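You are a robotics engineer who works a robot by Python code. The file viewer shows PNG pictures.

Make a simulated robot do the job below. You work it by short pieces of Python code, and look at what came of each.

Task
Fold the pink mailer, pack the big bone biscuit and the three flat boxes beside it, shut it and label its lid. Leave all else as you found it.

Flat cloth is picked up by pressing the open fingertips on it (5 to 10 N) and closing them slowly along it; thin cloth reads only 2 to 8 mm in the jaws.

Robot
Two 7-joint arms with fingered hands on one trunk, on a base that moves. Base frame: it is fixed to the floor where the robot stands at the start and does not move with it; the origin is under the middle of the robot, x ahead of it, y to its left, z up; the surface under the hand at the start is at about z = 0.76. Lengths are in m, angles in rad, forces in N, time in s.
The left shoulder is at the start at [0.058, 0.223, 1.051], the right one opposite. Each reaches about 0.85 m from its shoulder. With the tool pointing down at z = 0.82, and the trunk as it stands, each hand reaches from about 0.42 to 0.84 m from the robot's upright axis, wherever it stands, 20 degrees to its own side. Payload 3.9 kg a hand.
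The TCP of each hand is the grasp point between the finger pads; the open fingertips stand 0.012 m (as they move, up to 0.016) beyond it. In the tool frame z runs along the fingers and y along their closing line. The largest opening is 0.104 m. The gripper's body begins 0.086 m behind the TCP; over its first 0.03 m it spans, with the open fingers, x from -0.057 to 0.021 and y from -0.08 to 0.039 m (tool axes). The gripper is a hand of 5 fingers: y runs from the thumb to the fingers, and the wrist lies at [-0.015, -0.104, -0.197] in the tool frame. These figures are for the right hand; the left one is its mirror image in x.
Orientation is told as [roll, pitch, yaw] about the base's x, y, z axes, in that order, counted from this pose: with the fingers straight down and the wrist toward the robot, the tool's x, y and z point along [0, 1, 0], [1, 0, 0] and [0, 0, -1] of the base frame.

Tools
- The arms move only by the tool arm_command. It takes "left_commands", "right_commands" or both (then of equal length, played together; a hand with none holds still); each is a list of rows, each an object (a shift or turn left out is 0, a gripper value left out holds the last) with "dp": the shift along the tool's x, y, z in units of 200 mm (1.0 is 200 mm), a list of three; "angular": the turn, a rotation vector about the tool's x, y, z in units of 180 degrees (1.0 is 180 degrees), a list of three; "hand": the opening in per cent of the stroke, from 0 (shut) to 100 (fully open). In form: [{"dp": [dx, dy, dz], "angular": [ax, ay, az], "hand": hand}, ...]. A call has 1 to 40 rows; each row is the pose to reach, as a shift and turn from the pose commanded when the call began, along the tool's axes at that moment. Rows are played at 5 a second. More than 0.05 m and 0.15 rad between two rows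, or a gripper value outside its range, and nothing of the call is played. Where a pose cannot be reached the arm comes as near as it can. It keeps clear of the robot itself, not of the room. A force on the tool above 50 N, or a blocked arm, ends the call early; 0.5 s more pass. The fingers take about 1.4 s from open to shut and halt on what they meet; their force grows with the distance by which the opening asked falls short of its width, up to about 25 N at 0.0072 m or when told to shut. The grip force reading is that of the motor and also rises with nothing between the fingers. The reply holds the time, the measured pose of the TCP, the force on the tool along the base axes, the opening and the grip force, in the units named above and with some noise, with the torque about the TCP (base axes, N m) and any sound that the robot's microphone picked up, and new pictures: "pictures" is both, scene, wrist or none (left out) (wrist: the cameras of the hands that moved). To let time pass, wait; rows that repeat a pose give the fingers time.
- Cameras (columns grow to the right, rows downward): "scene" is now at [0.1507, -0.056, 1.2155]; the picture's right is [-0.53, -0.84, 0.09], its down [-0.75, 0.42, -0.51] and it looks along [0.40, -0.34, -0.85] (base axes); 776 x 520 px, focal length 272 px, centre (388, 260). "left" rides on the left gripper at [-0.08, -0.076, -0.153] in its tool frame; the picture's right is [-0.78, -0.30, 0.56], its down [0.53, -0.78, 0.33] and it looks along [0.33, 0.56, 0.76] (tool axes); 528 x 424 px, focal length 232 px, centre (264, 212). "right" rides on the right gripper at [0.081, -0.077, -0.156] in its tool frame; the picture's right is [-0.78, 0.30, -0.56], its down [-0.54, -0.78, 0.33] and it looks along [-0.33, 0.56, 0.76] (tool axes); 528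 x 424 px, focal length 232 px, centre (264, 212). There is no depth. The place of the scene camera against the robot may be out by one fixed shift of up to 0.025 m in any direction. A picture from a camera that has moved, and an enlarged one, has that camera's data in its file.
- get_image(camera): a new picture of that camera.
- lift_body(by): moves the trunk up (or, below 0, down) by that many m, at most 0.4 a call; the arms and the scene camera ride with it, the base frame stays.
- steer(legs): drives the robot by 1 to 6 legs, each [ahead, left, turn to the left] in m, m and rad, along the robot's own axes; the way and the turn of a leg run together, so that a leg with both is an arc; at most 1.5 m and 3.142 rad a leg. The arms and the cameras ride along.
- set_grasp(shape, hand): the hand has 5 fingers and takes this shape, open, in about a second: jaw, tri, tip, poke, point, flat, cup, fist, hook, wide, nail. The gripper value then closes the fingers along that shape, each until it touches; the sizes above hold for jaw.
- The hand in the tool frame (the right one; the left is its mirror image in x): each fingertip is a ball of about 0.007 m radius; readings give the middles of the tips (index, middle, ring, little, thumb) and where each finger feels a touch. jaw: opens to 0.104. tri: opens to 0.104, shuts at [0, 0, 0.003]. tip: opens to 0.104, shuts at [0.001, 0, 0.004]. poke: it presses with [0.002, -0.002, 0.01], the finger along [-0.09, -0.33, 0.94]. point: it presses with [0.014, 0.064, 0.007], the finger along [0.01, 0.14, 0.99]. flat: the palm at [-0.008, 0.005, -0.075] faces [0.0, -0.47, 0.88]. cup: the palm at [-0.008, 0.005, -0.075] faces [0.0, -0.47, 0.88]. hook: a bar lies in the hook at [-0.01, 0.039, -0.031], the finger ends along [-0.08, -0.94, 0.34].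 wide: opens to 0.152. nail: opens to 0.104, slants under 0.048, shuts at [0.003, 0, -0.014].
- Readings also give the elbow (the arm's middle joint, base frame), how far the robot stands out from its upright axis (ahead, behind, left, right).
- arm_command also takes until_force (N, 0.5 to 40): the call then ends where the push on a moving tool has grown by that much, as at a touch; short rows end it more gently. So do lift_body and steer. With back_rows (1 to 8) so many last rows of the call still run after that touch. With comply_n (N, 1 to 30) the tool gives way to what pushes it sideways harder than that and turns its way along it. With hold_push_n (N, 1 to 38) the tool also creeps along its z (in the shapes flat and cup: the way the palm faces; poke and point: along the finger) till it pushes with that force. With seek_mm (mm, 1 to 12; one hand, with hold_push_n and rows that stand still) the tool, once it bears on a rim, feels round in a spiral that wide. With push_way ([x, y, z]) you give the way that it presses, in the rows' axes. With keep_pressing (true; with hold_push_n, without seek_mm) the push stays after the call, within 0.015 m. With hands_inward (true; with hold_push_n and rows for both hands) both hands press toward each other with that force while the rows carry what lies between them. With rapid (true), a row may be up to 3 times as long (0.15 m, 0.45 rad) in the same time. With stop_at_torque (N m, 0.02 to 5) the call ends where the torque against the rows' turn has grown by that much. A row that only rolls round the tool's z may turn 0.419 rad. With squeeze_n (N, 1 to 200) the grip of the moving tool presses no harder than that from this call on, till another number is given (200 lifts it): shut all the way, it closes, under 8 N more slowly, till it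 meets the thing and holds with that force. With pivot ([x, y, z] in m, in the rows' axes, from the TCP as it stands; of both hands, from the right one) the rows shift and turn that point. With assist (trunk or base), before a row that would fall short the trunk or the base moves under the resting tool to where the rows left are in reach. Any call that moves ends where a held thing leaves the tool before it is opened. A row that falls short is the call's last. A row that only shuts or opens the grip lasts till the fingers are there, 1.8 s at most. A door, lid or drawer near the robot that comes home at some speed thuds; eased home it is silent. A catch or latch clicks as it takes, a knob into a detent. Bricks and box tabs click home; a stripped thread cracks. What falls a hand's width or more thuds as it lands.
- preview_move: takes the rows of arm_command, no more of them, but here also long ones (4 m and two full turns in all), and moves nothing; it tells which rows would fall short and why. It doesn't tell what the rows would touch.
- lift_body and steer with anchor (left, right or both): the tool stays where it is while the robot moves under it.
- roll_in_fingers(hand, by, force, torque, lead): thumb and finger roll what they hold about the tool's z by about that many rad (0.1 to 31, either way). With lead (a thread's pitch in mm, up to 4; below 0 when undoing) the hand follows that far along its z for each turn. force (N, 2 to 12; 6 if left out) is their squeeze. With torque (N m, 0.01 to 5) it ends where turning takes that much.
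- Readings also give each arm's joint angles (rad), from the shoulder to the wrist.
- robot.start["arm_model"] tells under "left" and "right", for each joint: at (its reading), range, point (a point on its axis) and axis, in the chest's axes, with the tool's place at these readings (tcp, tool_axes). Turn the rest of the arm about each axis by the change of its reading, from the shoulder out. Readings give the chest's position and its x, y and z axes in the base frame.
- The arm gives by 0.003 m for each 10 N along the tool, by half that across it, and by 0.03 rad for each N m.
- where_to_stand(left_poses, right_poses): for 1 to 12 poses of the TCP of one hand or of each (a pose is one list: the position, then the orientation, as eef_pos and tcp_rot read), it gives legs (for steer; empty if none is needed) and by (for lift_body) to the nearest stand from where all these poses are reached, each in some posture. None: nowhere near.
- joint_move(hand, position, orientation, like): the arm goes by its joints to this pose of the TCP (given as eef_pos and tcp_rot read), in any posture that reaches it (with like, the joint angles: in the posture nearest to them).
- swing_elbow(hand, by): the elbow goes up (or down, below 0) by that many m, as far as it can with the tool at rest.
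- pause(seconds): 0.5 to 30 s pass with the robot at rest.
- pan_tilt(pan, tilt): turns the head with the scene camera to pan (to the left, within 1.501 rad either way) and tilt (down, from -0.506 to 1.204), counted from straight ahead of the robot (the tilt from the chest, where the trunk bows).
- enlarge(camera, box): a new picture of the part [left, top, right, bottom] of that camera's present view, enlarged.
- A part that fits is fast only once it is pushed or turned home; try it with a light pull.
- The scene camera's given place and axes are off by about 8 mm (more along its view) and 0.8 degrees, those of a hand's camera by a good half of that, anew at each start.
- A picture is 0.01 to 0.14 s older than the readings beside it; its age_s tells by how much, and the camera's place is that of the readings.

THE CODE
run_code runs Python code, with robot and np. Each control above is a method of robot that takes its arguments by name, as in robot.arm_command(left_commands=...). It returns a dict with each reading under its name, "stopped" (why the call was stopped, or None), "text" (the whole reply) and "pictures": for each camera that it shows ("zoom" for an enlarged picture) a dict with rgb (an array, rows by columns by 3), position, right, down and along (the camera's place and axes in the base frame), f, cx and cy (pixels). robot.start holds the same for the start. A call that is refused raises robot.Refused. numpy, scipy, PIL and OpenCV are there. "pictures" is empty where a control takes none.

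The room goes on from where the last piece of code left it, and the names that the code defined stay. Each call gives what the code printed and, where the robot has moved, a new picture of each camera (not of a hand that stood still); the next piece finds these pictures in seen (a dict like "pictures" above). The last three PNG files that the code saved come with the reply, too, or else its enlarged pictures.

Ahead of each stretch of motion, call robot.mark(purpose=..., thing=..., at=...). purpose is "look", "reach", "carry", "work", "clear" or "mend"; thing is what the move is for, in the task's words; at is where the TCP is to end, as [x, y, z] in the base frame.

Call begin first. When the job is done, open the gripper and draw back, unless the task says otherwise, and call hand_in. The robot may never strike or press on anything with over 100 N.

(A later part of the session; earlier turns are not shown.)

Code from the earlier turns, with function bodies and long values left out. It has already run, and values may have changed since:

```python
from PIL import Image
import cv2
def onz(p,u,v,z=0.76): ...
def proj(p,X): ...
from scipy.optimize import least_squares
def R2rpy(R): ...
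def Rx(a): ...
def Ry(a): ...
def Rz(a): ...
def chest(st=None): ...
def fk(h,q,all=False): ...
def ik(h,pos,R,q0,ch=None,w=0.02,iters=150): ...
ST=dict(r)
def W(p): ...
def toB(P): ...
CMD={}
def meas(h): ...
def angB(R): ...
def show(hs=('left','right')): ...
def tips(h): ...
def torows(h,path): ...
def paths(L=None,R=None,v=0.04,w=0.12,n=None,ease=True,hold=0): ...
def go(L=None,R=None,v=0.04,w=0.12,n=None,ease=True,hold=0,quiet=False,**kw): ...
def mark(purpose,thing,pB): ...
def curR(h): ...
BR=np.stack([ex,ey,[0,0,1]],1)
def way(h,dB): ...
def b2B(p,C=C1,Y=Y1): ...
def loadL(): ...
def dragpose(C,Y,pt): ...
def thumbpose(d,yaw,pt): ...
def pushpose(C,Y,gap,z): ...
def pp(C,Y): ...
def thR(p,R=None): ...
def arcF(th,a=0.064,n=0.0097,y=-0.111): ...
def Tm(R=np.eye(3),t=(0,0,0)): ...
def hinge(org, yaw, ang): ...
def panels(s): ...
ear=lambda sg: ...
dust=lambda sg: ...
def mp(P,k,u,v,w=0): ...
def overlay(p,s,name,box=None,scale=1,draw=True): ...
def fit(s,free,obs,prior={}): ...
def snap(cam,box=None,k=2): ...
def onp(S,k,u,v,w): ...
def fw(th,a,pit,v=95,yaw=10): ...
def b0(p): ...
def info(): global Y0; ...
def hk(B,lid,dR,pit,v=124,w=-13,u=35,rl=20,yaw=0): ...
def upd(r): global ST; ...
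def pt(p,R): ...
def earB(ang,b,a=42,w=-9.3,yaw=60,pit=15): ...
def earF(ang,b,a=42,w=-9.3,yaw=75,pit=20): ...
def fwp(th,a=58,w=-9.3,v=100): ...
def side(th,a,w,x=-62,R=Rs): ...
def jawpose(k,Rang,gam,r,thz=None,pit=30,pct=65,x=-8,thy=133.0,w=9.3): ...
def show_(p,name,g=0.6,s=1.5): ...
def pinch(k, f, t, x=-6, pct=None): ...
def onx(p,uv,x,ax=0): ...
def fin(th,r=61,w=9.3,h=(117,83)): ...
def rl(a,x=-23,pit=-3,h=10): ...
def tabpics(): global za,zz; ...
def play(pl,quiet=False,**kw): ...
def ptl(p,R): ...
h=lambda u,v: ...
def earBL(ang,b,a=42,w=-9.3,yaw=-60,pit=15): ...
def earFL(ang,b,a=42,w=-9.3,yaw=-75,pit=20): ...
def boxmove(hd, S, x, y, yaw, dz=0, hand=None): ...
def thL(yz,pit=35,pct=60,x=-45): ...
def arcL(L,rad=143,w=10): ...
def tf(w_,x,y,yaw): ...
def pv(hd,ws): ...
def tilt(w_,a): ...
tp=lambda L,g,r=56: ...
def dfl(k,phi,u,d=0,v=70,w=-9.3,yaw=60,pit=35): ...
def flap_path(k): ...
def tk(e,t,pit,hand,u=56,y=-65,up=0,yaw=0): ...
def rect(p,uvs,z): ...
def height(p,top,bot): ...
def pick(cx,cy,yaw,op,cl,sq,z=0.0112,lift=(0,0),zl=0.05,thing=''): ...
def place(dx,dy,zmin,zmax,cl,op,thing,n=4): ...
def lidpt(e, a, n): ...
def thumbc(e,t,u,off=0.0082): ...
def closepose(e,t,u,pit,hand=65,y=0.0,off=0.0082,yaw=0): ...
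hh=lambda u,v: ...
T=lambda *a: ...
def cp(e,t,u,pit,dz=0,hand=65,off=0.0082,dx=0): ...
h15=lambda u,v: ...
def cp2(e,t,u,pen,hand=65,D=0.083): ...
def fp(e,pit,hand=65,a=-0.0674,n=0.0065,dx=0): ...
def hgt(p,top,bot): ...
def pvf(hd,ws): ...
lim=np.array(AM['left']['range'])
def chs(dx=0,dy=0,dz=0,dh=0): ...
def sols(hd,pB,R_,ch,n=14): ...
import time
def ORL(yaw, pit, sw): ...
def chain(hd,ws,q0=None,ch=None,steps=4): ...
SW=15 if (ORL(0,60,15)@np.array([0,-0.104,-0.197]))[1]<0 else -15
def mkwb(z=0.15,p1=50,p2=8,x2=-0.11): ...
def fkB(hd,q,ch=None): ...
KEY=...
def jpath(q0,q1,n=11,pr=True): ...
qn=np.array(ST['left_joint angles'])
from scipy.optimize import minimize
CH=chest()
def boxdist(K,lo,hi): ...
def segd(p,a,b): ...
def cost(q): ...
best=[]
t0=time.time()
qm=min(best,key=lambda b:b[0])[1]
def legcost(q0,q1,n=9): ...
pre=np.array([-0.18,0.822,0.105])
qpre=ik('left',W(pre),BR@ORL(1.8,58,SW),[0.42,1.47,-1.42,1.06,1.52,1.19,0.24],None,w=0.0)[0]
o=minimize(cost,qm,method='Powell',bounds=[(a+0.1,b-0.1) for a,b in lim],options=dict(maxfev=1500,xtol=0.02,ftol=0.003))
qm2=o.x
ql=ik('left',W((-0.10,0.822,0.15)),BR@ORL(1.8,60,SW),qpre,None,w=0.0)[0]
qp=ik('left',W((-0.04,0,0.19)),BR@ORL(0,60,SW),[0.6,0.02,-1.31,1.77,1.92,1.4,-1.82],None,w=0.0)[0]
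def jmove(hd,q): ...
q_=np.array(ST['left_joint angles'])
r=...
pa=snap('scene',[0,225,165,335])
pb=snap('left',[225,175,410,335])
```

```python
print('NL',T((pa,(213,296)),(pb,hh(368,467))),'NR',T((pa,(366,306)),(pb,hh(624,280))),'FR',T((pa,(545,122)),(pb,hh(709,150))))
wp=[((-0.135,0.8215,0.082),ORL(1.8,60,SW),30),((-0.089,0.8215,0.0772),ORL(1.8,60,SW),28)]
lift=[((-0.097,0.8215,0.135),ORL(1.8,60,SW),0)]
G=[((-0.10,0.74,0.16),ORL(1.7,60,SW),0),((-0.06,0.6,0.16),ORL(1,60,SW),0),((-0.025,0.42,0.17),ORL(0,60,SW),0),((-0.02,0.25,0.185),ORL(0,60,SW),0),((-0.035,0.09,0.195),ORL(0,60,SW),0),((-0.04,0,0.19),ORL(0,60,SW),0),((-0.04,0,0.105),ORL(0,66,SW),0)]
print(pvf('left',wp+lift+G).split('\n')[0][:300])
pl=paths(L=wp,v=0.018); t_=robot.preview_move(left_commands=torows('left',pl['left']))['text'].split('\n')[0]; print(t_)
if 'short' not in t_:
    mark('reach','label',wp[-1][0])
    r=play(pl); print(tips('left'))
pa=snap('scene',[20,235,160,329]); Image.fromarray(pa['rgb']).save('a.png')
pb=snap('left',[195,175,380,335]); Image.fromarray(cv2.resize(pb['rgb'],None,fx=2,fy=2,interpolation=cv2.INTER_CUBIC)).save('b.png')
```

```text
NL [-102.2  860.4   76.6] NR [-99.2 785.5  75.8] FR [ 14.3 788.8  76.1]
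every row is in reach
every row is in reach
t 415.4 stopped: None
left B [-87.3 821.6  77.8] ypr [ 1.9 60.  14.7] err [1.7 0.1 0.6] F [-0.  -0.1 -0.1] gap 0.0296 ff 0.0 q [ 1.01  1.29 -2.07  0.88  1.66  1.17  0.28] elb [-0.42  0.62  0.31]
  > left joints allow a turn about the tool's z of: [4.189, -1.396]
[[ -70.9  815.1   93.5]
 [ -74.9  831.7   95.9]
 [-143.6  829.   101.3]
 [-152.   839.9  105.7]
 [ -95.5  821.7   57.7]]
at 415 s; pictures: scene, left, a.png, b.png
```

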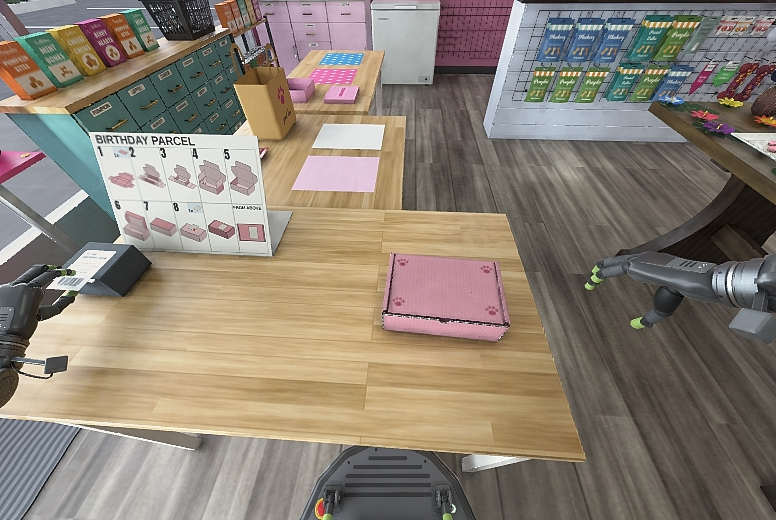

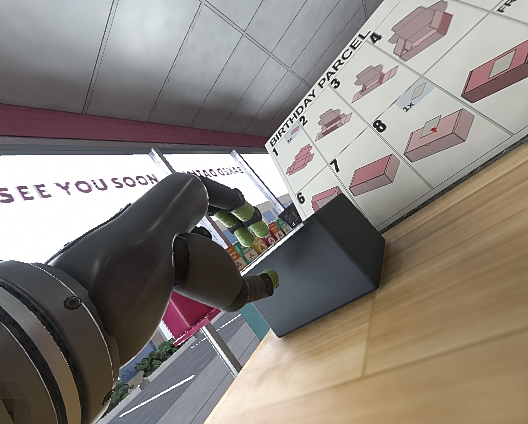

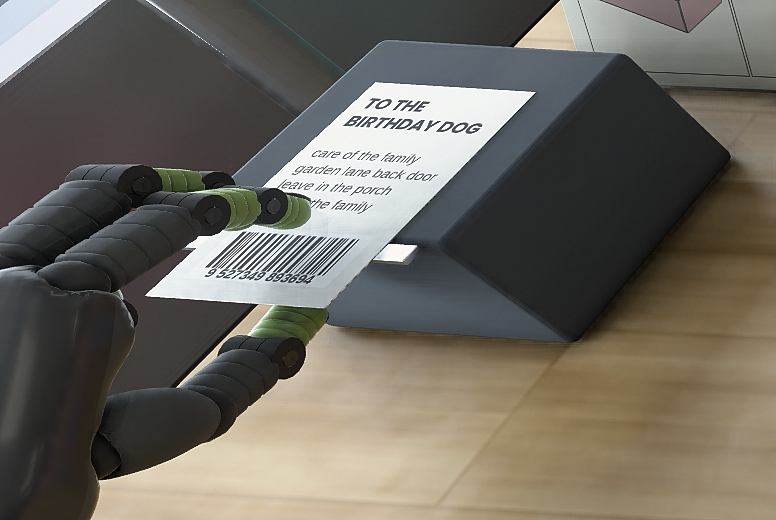

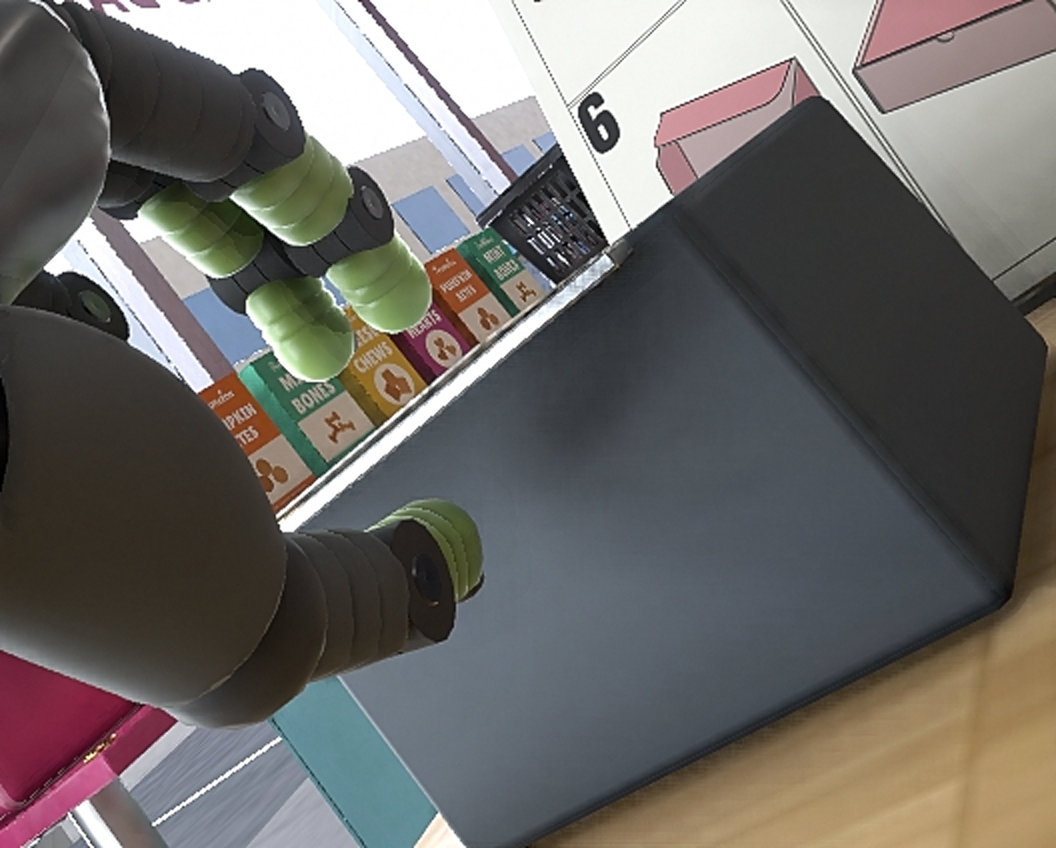

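```python
c0=toB(CMD['left'][0])
r=go(L=[(c0+np.array([0,0,0.002]),curR('left'),0)],n=2,squeeze_n=6,quiet=True); show(('left',)); print(tips('left'),ST['left_fingertips'])
pa=snap('scene',[20,235,160,329]); Image.fromarray(pa['rgb']).save('a.png')
pb=snap('left',[195,175,380,335]); Image.fromarray(cv2.resize(pb['rgb'],None,fx=2,fy=2,interpolation=cv2.INTER_CUBIC)).save('b.png')
```

```text
t 417.4 stopped: None
left B [-87.5 820.8  79.7] ypr [ 2.1 60.4 14.7] err [ 1.5 -0.7  0.5] F [-0.2  0.7  0.6] gap 0.0037 ff 6.0 q [ 1.01  1.3  -2.07  0.89  1.66  1.17  0.28] elb [-0.43  0.62  0.31]
  > left_touch: [[-0.0095, 0.0017, 0.006], [0.005, 0.0021, 0.0099], -, -, [0.0003, -0.0078, -0.0094]]
  > left joints allow a turn about the tool's z of: [4.189, -1.396]
[[ -78.5  813.9   82.4]
 [ -84.5  830.6   83.7]
 [-147.9  827.5  105.7]
 [-156.4  835.9  109.4]
 [ -90.1  819.1   70.5]] [[-0.0086, 0.0067, 0.0042], [0.0092, 0.0051, 0.0033], [0.0252, -0.0071, -0.0608], [0.0359, -0.008, -0.0672], [-0.0021, -0.0093, 0.0017]]
at 417 s; pictures: scene, left, a.png, b.png
```

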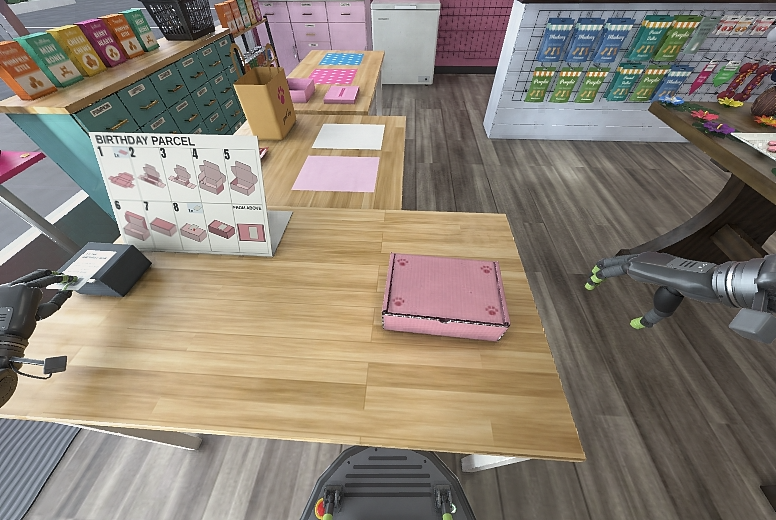

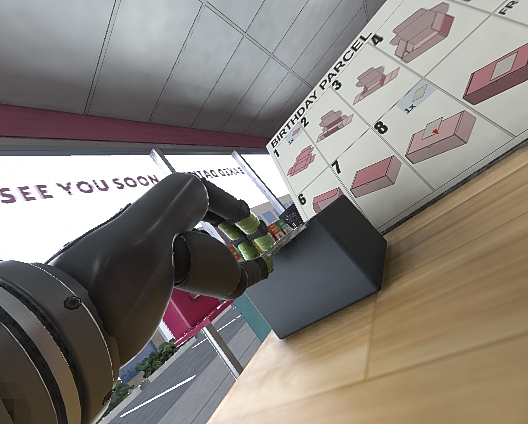

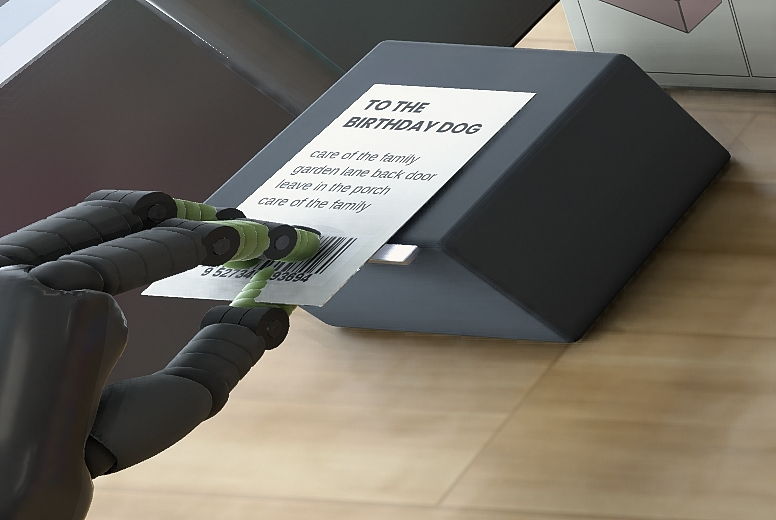

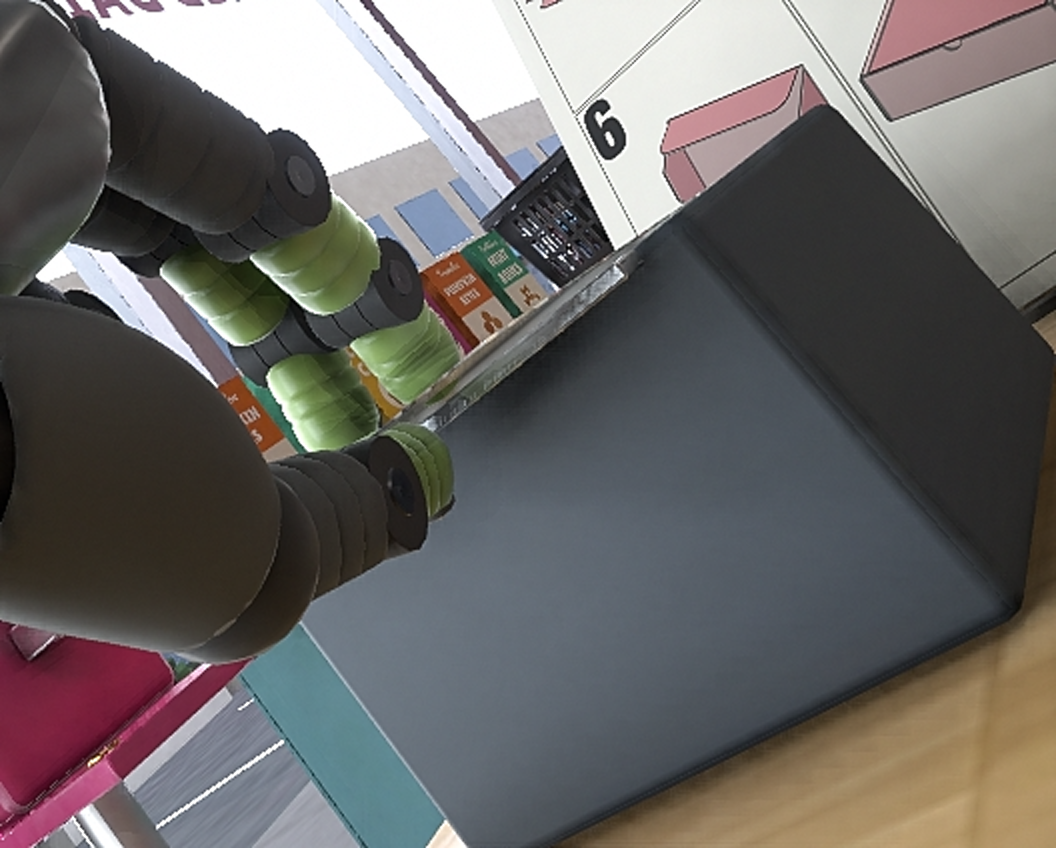

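```python
c0=toB(CMD['left'][0]); R_=curR('left')
wl=[(c0+np.array([0.1*(1-np.cos(a))*0.8,0,0.1*np.sin(a)]),R_,0) for a in np.radians([10,20,30])]+[(c0+np.array([0.011,0,0.072]),R_,0)]
print(pvf('left',wl).split('\n')[0])
mark('carry','label',(-0.04,0,0.105))
r=go(L=wl,v=0.012,quiet=True); show(('left',)); print(tips('left'),ST['left_fingertips'])
pa=snap('scene',[0,205,165,316]); Image.fromarray(pa['rgb']).save('a.png')
pb=snap('left',[195,165,400,335]); Image.fromarray(cv2.resize(pb['rgb'],None,fx=2,fy=2,interpolation=cv2.INTER_CUBIC)).save('b.png')
```

```text
every row is in reach
t 419.7 stopped: None
left B [-76.4 821.3 151.2] ypr [ 1.9 59.9 14.7] err [ 1.6 -0.2  0. ] F [-0.7  0.4 -0.2] gap 0.0022 ff 6.3 q [ 1.2   1.49 -1.97  1.12  1.48  0.95  0.24] elb [-0.47  0.63  0.36]
  > left_touch: [[-0.0088, -0.001, 0.0034], [0.0084, -0.0009, 0.0014], -, -, [-0.0004, -0.0008, 0.002]]
  > left joints allow a turn about the tool's z of: [4.363, -1.222]
[[ -69.1  813.5  152.5]
 [ -73.8  829.4  155.3]
 [-138.2  826.4  182. ]
 [-146.9  836.7  185.6]
 [ -77.8  821.8  144.1]] [[-0.0092, 0.0046, 0.0032], [0.0076, 0.005, 0.0025], [0.0244, -0.0042, -0.0647], [0.0369, -0.0053, -0.0707], [-0.0001, -0.0068, 0.0024]]
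at 420 s; pictures: scene, left, a.png, b.png
```

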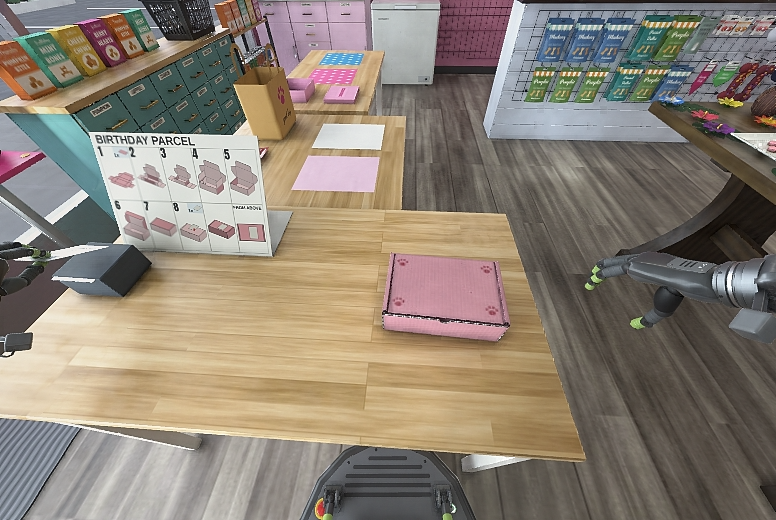

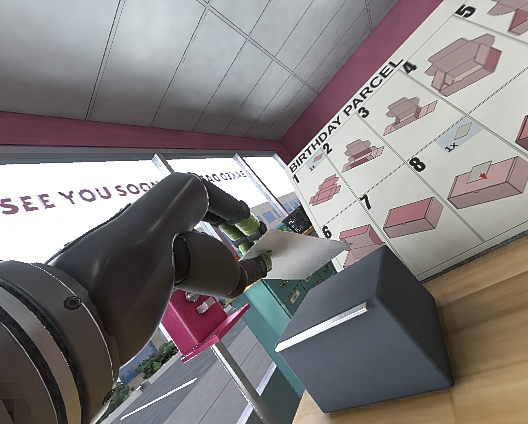

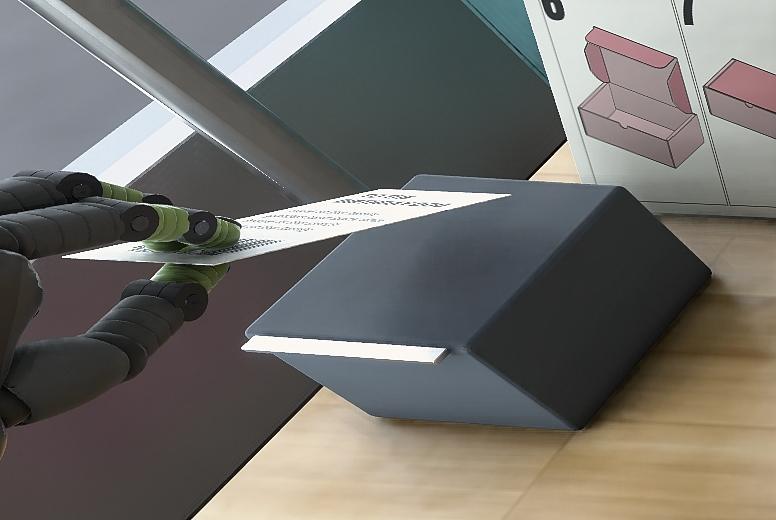

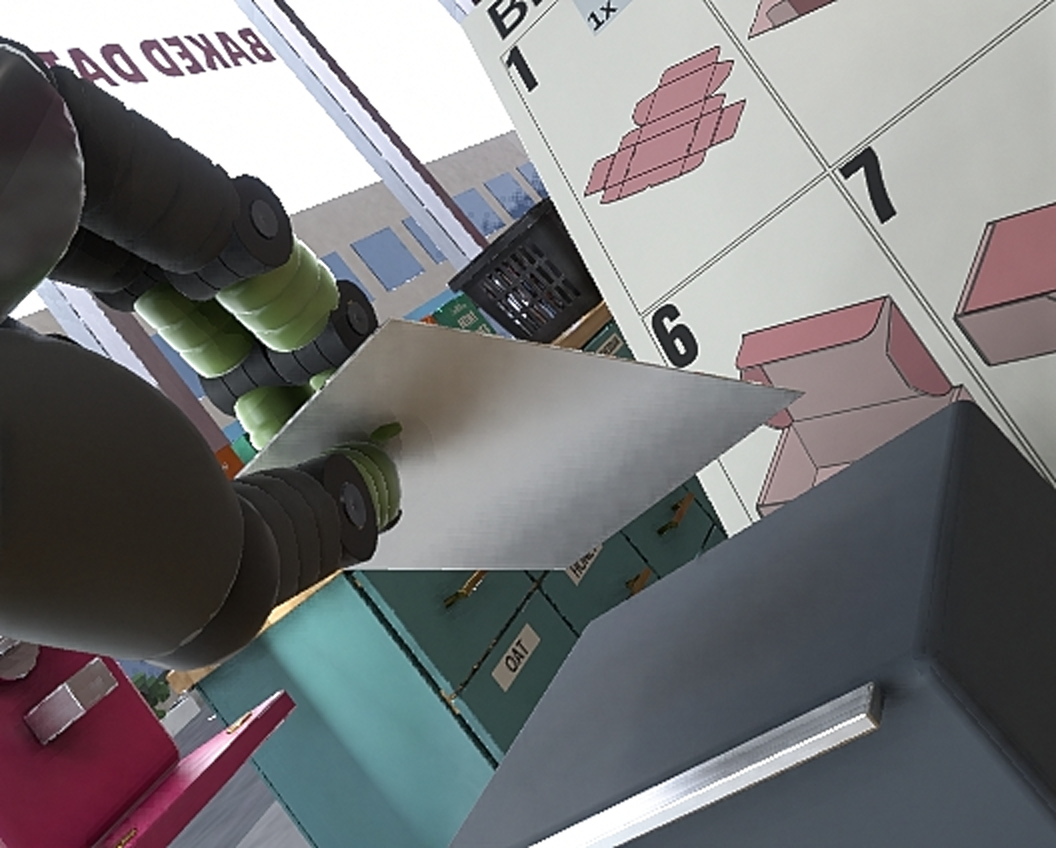

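```python
LW,LH=0.0765,0.1145
LC={'NL':(-LH/2,LW/2),'NR':(-LH/2,-LW/2),'FR':(LH/2,-LW/2),'FL':(LH/2,LW/2)}
def fitlabel(obs,x0):
    def f(x):
        R_=Rz(x[3])@Ry(x[4])@Rx(x[5]); r=[]
        for p,wt,d in obs:
            for k,uv in d.items(): r+=list(wt*(proj(p,W(x[:3]/1000+R_@np.array([*LC[k],0])))-np.array(uv))*1000/p['f'])
        return r
    o=least_squares(f,x0); x=o.x; print('label c',np.round(x[:3],1),'yaw,down,roll',np.round(x[3:],1),'res',np.round(o.fun,1)); return x[:3]/1000,Rz(x[3])@Ry(x[4])@Rx(x[5])
cL,RL=fitlabel([(pb,1,{'NR':hh(389,320),'FR':hh(804,393),'FL':hh(563,569)}),(pa,1,{'NL':(62,256),'NR':(215,265),'FR':(511,195),'FL':(378,189)})],[-40,821,130,2,28,0])
cL2,RL2=fitlabel([(pb,1,{'NR':hh(389,320),'FR':hh(804,393),'FL':hh(563,569)}),(pa,0.15,{'NL':(62,256),'NR':(215,265),'FR':(511,195),'FL':(378,189)})],[-40,821,130,2,28,0])
pm,Rm=meas('left'); pm=toB(pm); Rm=BR.T@Rm
cT=Rm.T@(cL-pm); RT=Rm.T@RL; print('in tool',np.round(1000*cT,1),np.round(RT,3)); print('TCP in label',np.round(1000*RL.T@(pm-cL),1))
pl=paths(L=G[:-1]); print(len(pl['left'])); print(robot.preview_move(left_commands=torows('left',pl['left']))['text'].split('\n')[0])
chain('left',G);
```

```text
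label c [-39.1 824.1 128.4] yaw,down,roll [-1.2 31.6 -3.2] res [ 2.6  0.4  0.3 -0.3  2.2  0.8 -3.9 -0.1 -2.8 -0.8 -0.8 -1.7 -0.4 -1.5]
label c [-40.  823.7 128.9] yaw,down,roll [-1.2 31.7 -2.8] res [ 0.1 -0.  -0.1  0.1  0.2 -0.  -0.9  0.1 -0.7  0.1 -0.3 -0.1 -0.3 -0.2]
in tool [-9.7 -0.9 42.7] [[-0.299  0.954  0.019]
 [-0.028 -0.028  0.999]
 [ 0.954  0.298  0.035]]
TCP in label [-43.7  -3.5  -0.4]
26
every row is in reach
[-100.  740.  160.] [ 0.99  1.66 -1.75  1.57  1.64  0.95 -0.13] e 0.0 0.00 elb [-517.  627.  385.] wr [-319.  697.  167.]
[-60. 600. 160.] [ 0.89  1.58 -1.6   1.96  1.96  1.02 -0.68] e 0.0 0.00 elb [-495.  629.  369.] wr [-280.  560.  167.]
[-25. 420. 170.] [ 0.81  1.22 -1.46  2.23  2.23  1.27 -1.31] e 0.0 0.00 elb [-413.  611.  286.] wr [-246.  384.  177.]
[-20. 250. 185.] [ 0.67  0.65 -1.31  2.25  2.2   1.5  -1.85] e 0.0 0.00 elb [-331.  501.  160.] wr [-241.  214.  192.]
[-35.  90. 195.] [ 0.49  0.08 -1.27  2.    1.94  1.49 -2.15] e 0.0 0.00 elb [-329.  324.   86.] wr [-256.   53.  202.]
[-40.   0. 190.] [ 0.39 -0.2  -1.26  1.73  1.76  1.42 -2.13] e 0.0 0.00 elb [-352.  230.   84.] wr [-261.  -37.  197.]
[-40.   0. 105.] [ 0.3  -0.16 -1.27  1.47  1.53  1.37 -1.75] e 0.0 0.00 elb [-380.  241.   72.] wr [-260.  -36.   89.]
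at 420 s; pictures: scene
```

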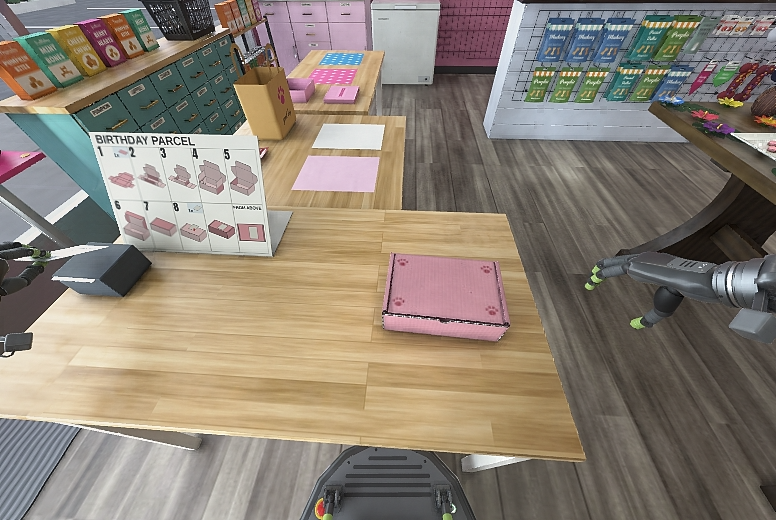

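```python
cT=Rm.T@(cL2-pm); RT=Rm.T@RL2
def labpose(alpha,h,xf=0.0545,y=0.0003,yaw=-0.5,hand=0):
    R_=Rz(yaw)@Ry(alpha); c=np.array([xf,y,0.0812+h])-R_@np.array([LH/2,0,0]); Rt=R_@RT.T
    return (c-Rt@cT,Rt,hand)
hov=labpose(24,0.018); print(np.round(1000*hov[0],1),angB(BR@hov[1]))
G=[((-0.09,0.74,0.16),ORL(1.7,60,SW),0),((-0.06,0.6,0.162),ORL(1,60,SW),0),((-0.03,0.42,0.166),ORL(0,60,SW),0),((-0.025,0.25,0.17),ORL(0,61,SW),0),((-0.034,0.08,0.165),labpose(27,0)[1],0),hov]
pl=paths(L=G); print(len(pl['left'])); t_=robot.preview_move(left_commands=torows('left',pl['left']+[(W(labpose(24,0)[0]),BR@labpose(24,0)[1],0)]))['text'].split('\n')[0]; print(t_)
if 'short' not in t_:
    mark('carry','label',labpose(24,0)[0])
    r=play(pl); print(tips('left'))
pa=snap('scene',[370,225,540,350]); Image.fromarray(cv2.resize(pa['rgb'],None,fx=2,fy=2,interpolation=cv2.INTER_CUBIC)).save('a.png')
pb=snap('left',[195,150,480,400]); Image.fromarray(cv2.resize(pb['rgb'],None,fx=2,fy=2,interpolation=cv2.INTER_CUBIC)).save('b.png')
pc=snap('right',[10,0,270,190]); Image.fromarray(cv2.resize(pc['rgb'],None,fx=2,fy=2,interpolation=cv2.INTER_CUBIC)).save('c.png')
```

```text
[-36.8  -2.  139.6] [-3.7 67.6 20.3]
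26
every row is in reach
t 426.1 stopped: None
left B [-36.1  -1.9 139.7] ypr [-3.7 67.4 20.5] err [0.8 0.1 0.1] F [ 0.2 -0.2  0.2] gap 0.0001 ff 6.0 q [ 0.62 -0.12 -1.55  1.55  1.84  1.69 -1.84] elb [-0.29  0.26  0.1 ]
  > left_touch: [[-0.0094, -0.0017, 0.0034], [0.0089, -0.0022, 0.0018], -, -, [0.001, -0.0024, 0.0029]]
  > left joints allow a turn about the tool's z of: [1.396, -0.175]
[[ -28.1   -8.9  141.1]
 [ -35.7    7.1  144.1]
 [-101.4    2.6  162.4]
 [-110.4   12.8  165.2]
 [ -36.5   -1.5  131.5]]
at 426 s; pictures: scene, left, a.png, b.png, c.png
```

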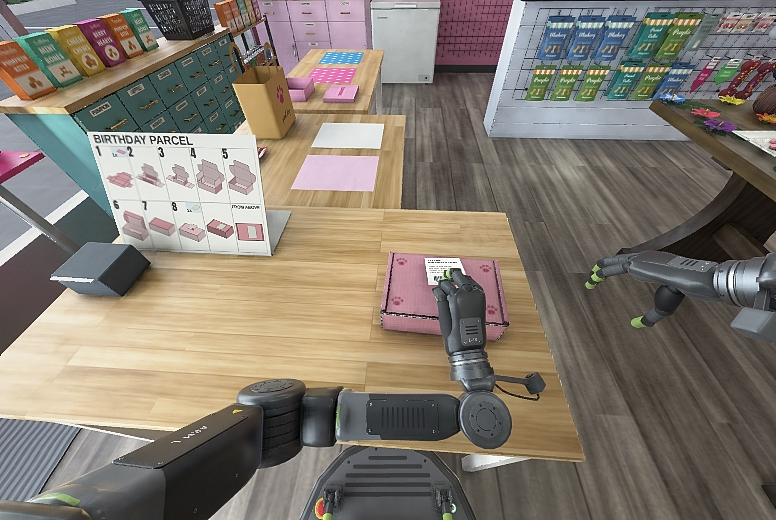

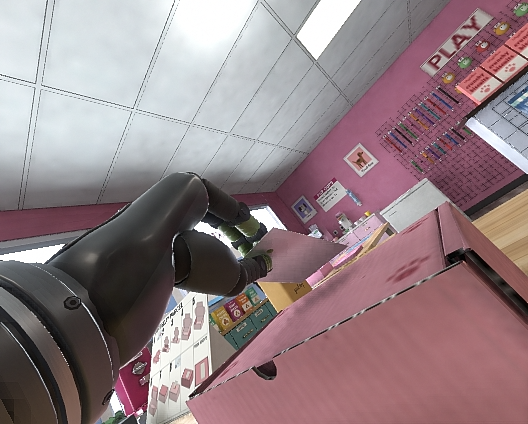

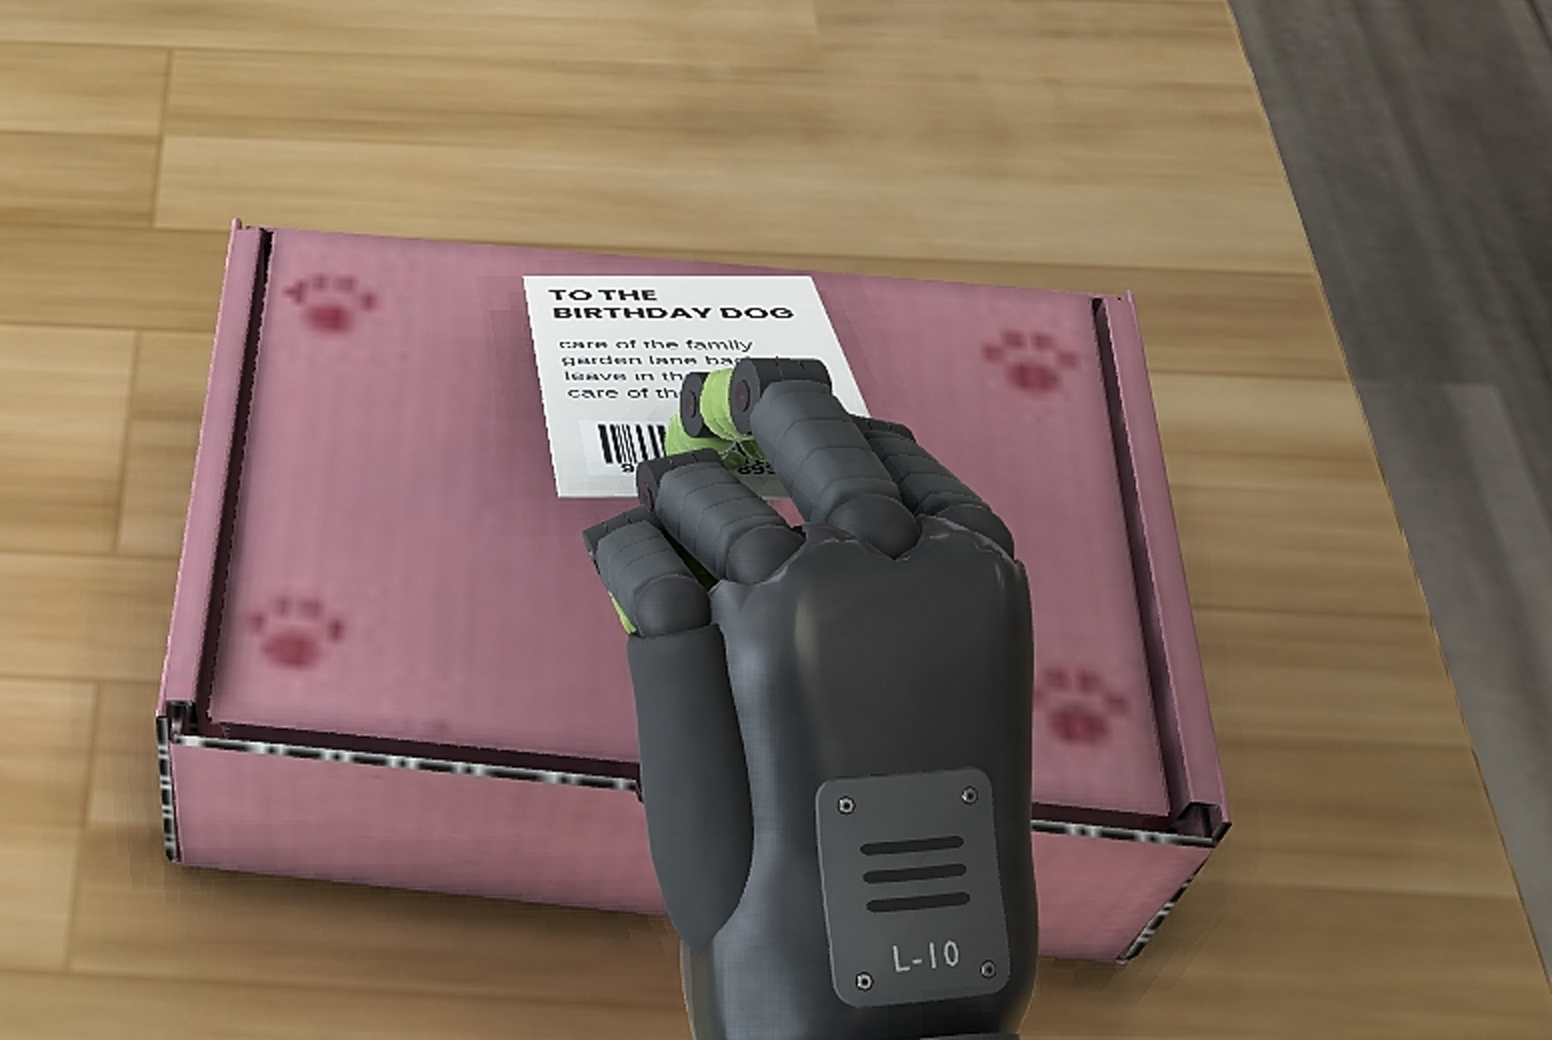

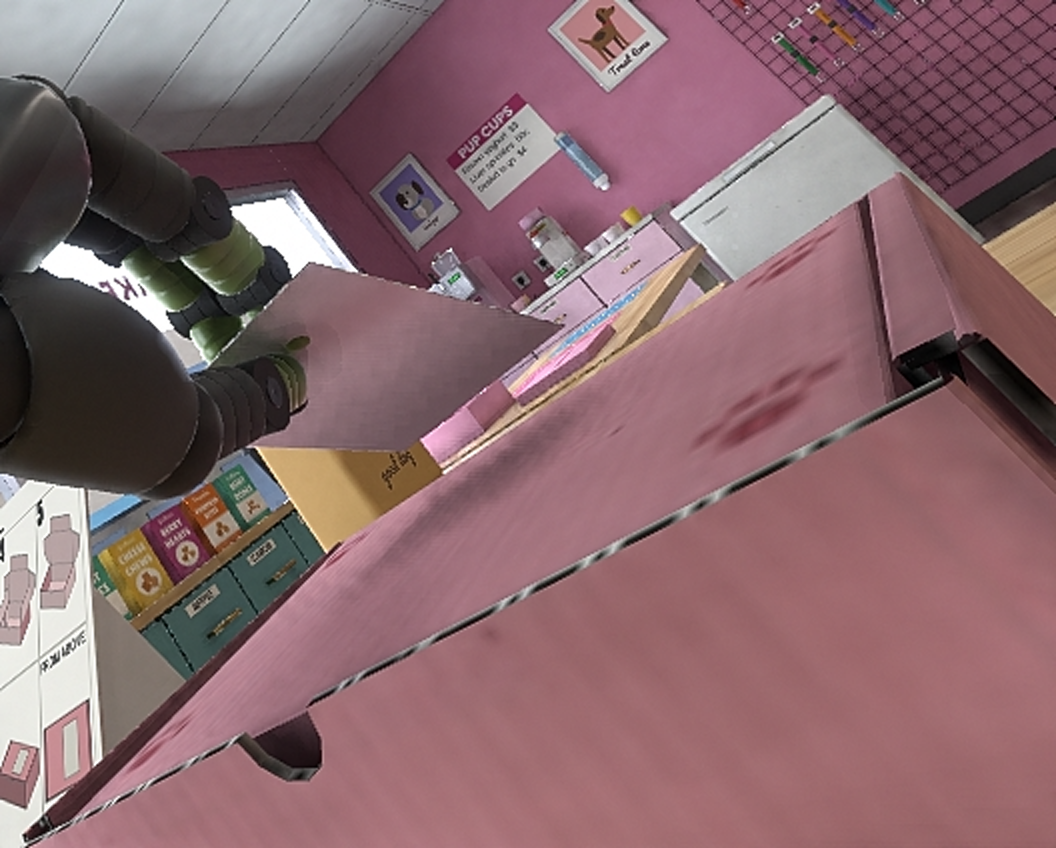

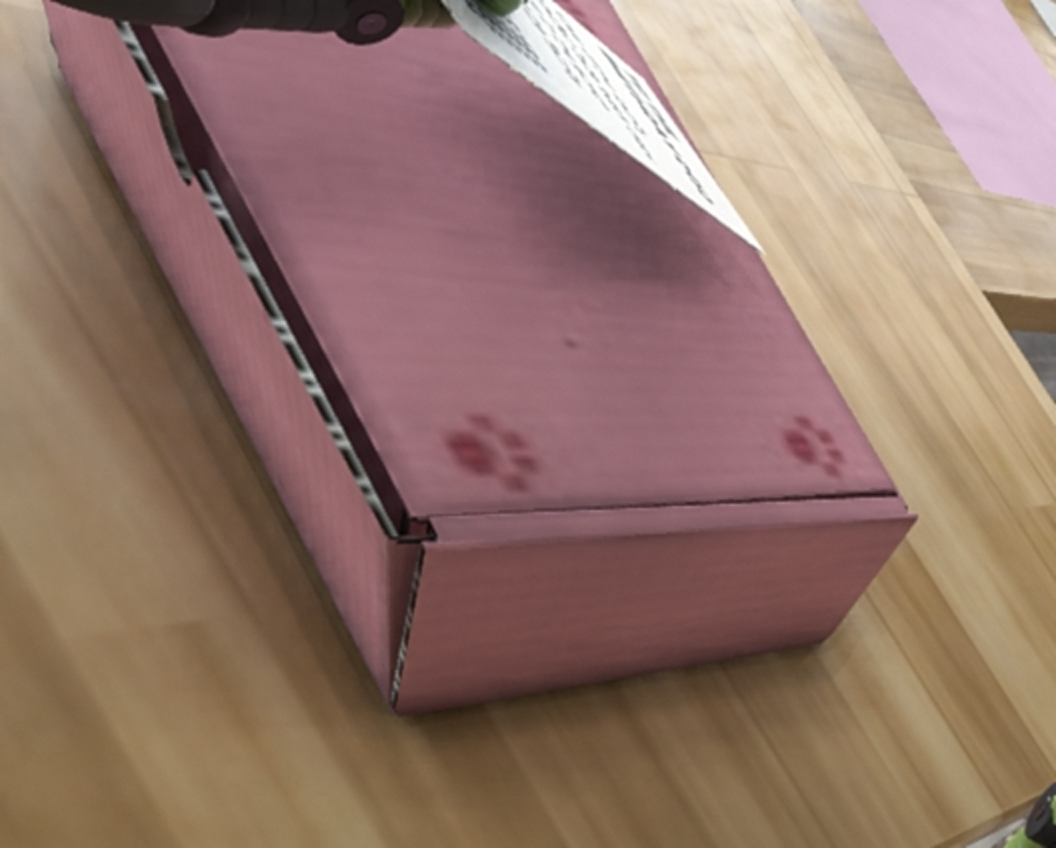

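```python
oS={'FL':hh(523,276),'FR':hh(811,276),'NL':hh(556,496)}
oL={'NR':hh(309,263),'FR':hh(563,325),'FL':hh(403,450)}
oR={'FR':hh(764,254)}
c3,R3=fitlabel([(pa,1,oS),(pb,1,oL),(pc,1,oR)],[0,0,122,0,24,0])
fitlabel([(pa,1,oS),(pb,0.15,oL)],[0,0,122,0,24,0]); fitlabel([(pa,0.15,oS),(pb,1,oL)],[0,0,122,0,24,0])
print('corners',[np.round(1000*(c3+R3@np.array([*LC[k],0])),1) for k in LC])
for nm,uv,z in [('BL',hh(273,231),81),('BR',hh(1092,298),81),('FR',hh(1170,813),78),('FL',hh(211,722),78)]: print(nm,np.round(1000*toB(onz(pa,*uv,0.76+z/1000)),1))
print('lid BR',T((pa,hh(1092,298)),(pb,hh(860,200)),(pc,hh(896,490))),'lid FR',T((pa,hh(1170,813)),(pb,hh(890,395)),(pc,hh(408,517))))
pm,Rm=meas('left'); pm=toB(pm); Rm=BR.T@Rm; print('in tool',np.round(1000*Rm.T@(c3-pm),1),np.round(Rm.T@R3,3))
```

```text
label c [  2.6   0.6 122.9] yaw,down,roll [ 3.7 23.5 -1.2] res [ 3.4 -3.6  3.8 -2.3  5.9 -2.  -1.8  1.7  3.9  1.5 -2.3  4.   2.1 -3.8]
label c [  2.1   2.6 121.7] yaw,down,roll [ 3.4 24.1 -2.3] res [ 0.1 -0.3  0.5 -0.8  0.9 -0.3 -1.6  1.5  0.1  1.4 -0.3  2.3]
label c [  7.    2.8 123.6] yaw,down,roll [ 3.5 23.8 -1.5] res [ 0.  -1.4  0.  -1.3  0.2 -1.6 -0.1  0.1  0.7 -0.5 -0.7  0.5]
corners [array([-52.6,  35.3, 145.1]), array([-47. , -40.9, 146.5]), array([ 57.7, -34.2, 100.8]), array([52.2, 42.1, 99.3])]
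BL [ 74.5 113.5  81. ]
BR [  72.9 -112.4   81. ]
FR [ -81.3 -110.7   78. ]
FL [-81.1 113.3  78. ]
lid BR [  74.7 -114.1   80.8] lid FR [ -79.9 -112.8   78.3]
in tool [-10.   -0.7  41. ] [[-0.236  0.97   0.064]
 [-0.019 -0.07   0.997]
 [ 0.972  0.234  0.035]]
at 426 s; pictures: none, as the robot has not moved
```

```python
cT=Rm.T@(c3-pm); RT=Rm.T@R3
e=toB(meas('left')[0])-toB(CMD['left'][0])
t1=labpose(23,0.006,xf=0.0538,y=-0.0003,yaw=-0.3); t2=labpose(23,-0.001,xf=0.0538,y=-0.0003,yaw=-0.3)
ws=[(t1[0]-e,t1[1],0),(t2[0]-e,t2[1],0)]; print(np.round(1000*t2[0],1),angB(BR@t2[1]),pv('left',ws+[(t2[0]+np.array([-0.04,0,0.003]),t2[1],15)]))
r=go(L=ws,v=0.008,w=0.04,quiet=True); show(('left',))
pa=snap('scene',[370,225,540,350]); Image.fromarray(cv2.resize(pa['rgb'],None,fx=2,fy=2,interpolation=cv2.INTER_CUBIC)).save('a.png')
pb=snap('left',[195,150,480,400]); Image.fromarray(cv2.resize(pb['rgb'],None,fx=2,fy=2,interpolation=cv2.INTER_CUBIC)).save('b.png')
pc=snap('right',[10,0,270,190]); Image.fromarray(cv2.resize(pc['rgb'],None,fx=2,fy=2,interpolation=cv2.INTER_CUBIC)).save('c.png')
```

```text
[-37.8   0.2 119. ] [-11.   67.7  23.5] every row is in reach
t 427.3 stopped: None
left B [-38.4  -0.6 120.5] ypr [-11.1  67.7  23.5] err [ 0.2 -0.7  1.6] F [ 1.  -1.3 -0.1] gap 0.0001 ff 6.3 q [ 0.61 -0.06 -1.59  1.56  1.83  1.62 -1.78] elb [-0.29  0.28  0.1 ]
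  > left_touch: [[-0.0086, -0.0012, 0.0037], [0.0094, -0.0017, 0.0024], -, -, [0.0009, -0.0024, 0.0035]]
  > left joints allow a turn about the tool's z of: [1.396, -0.349]
at 427 s; pictures: scene, left, a.png, b.png, c.png
```

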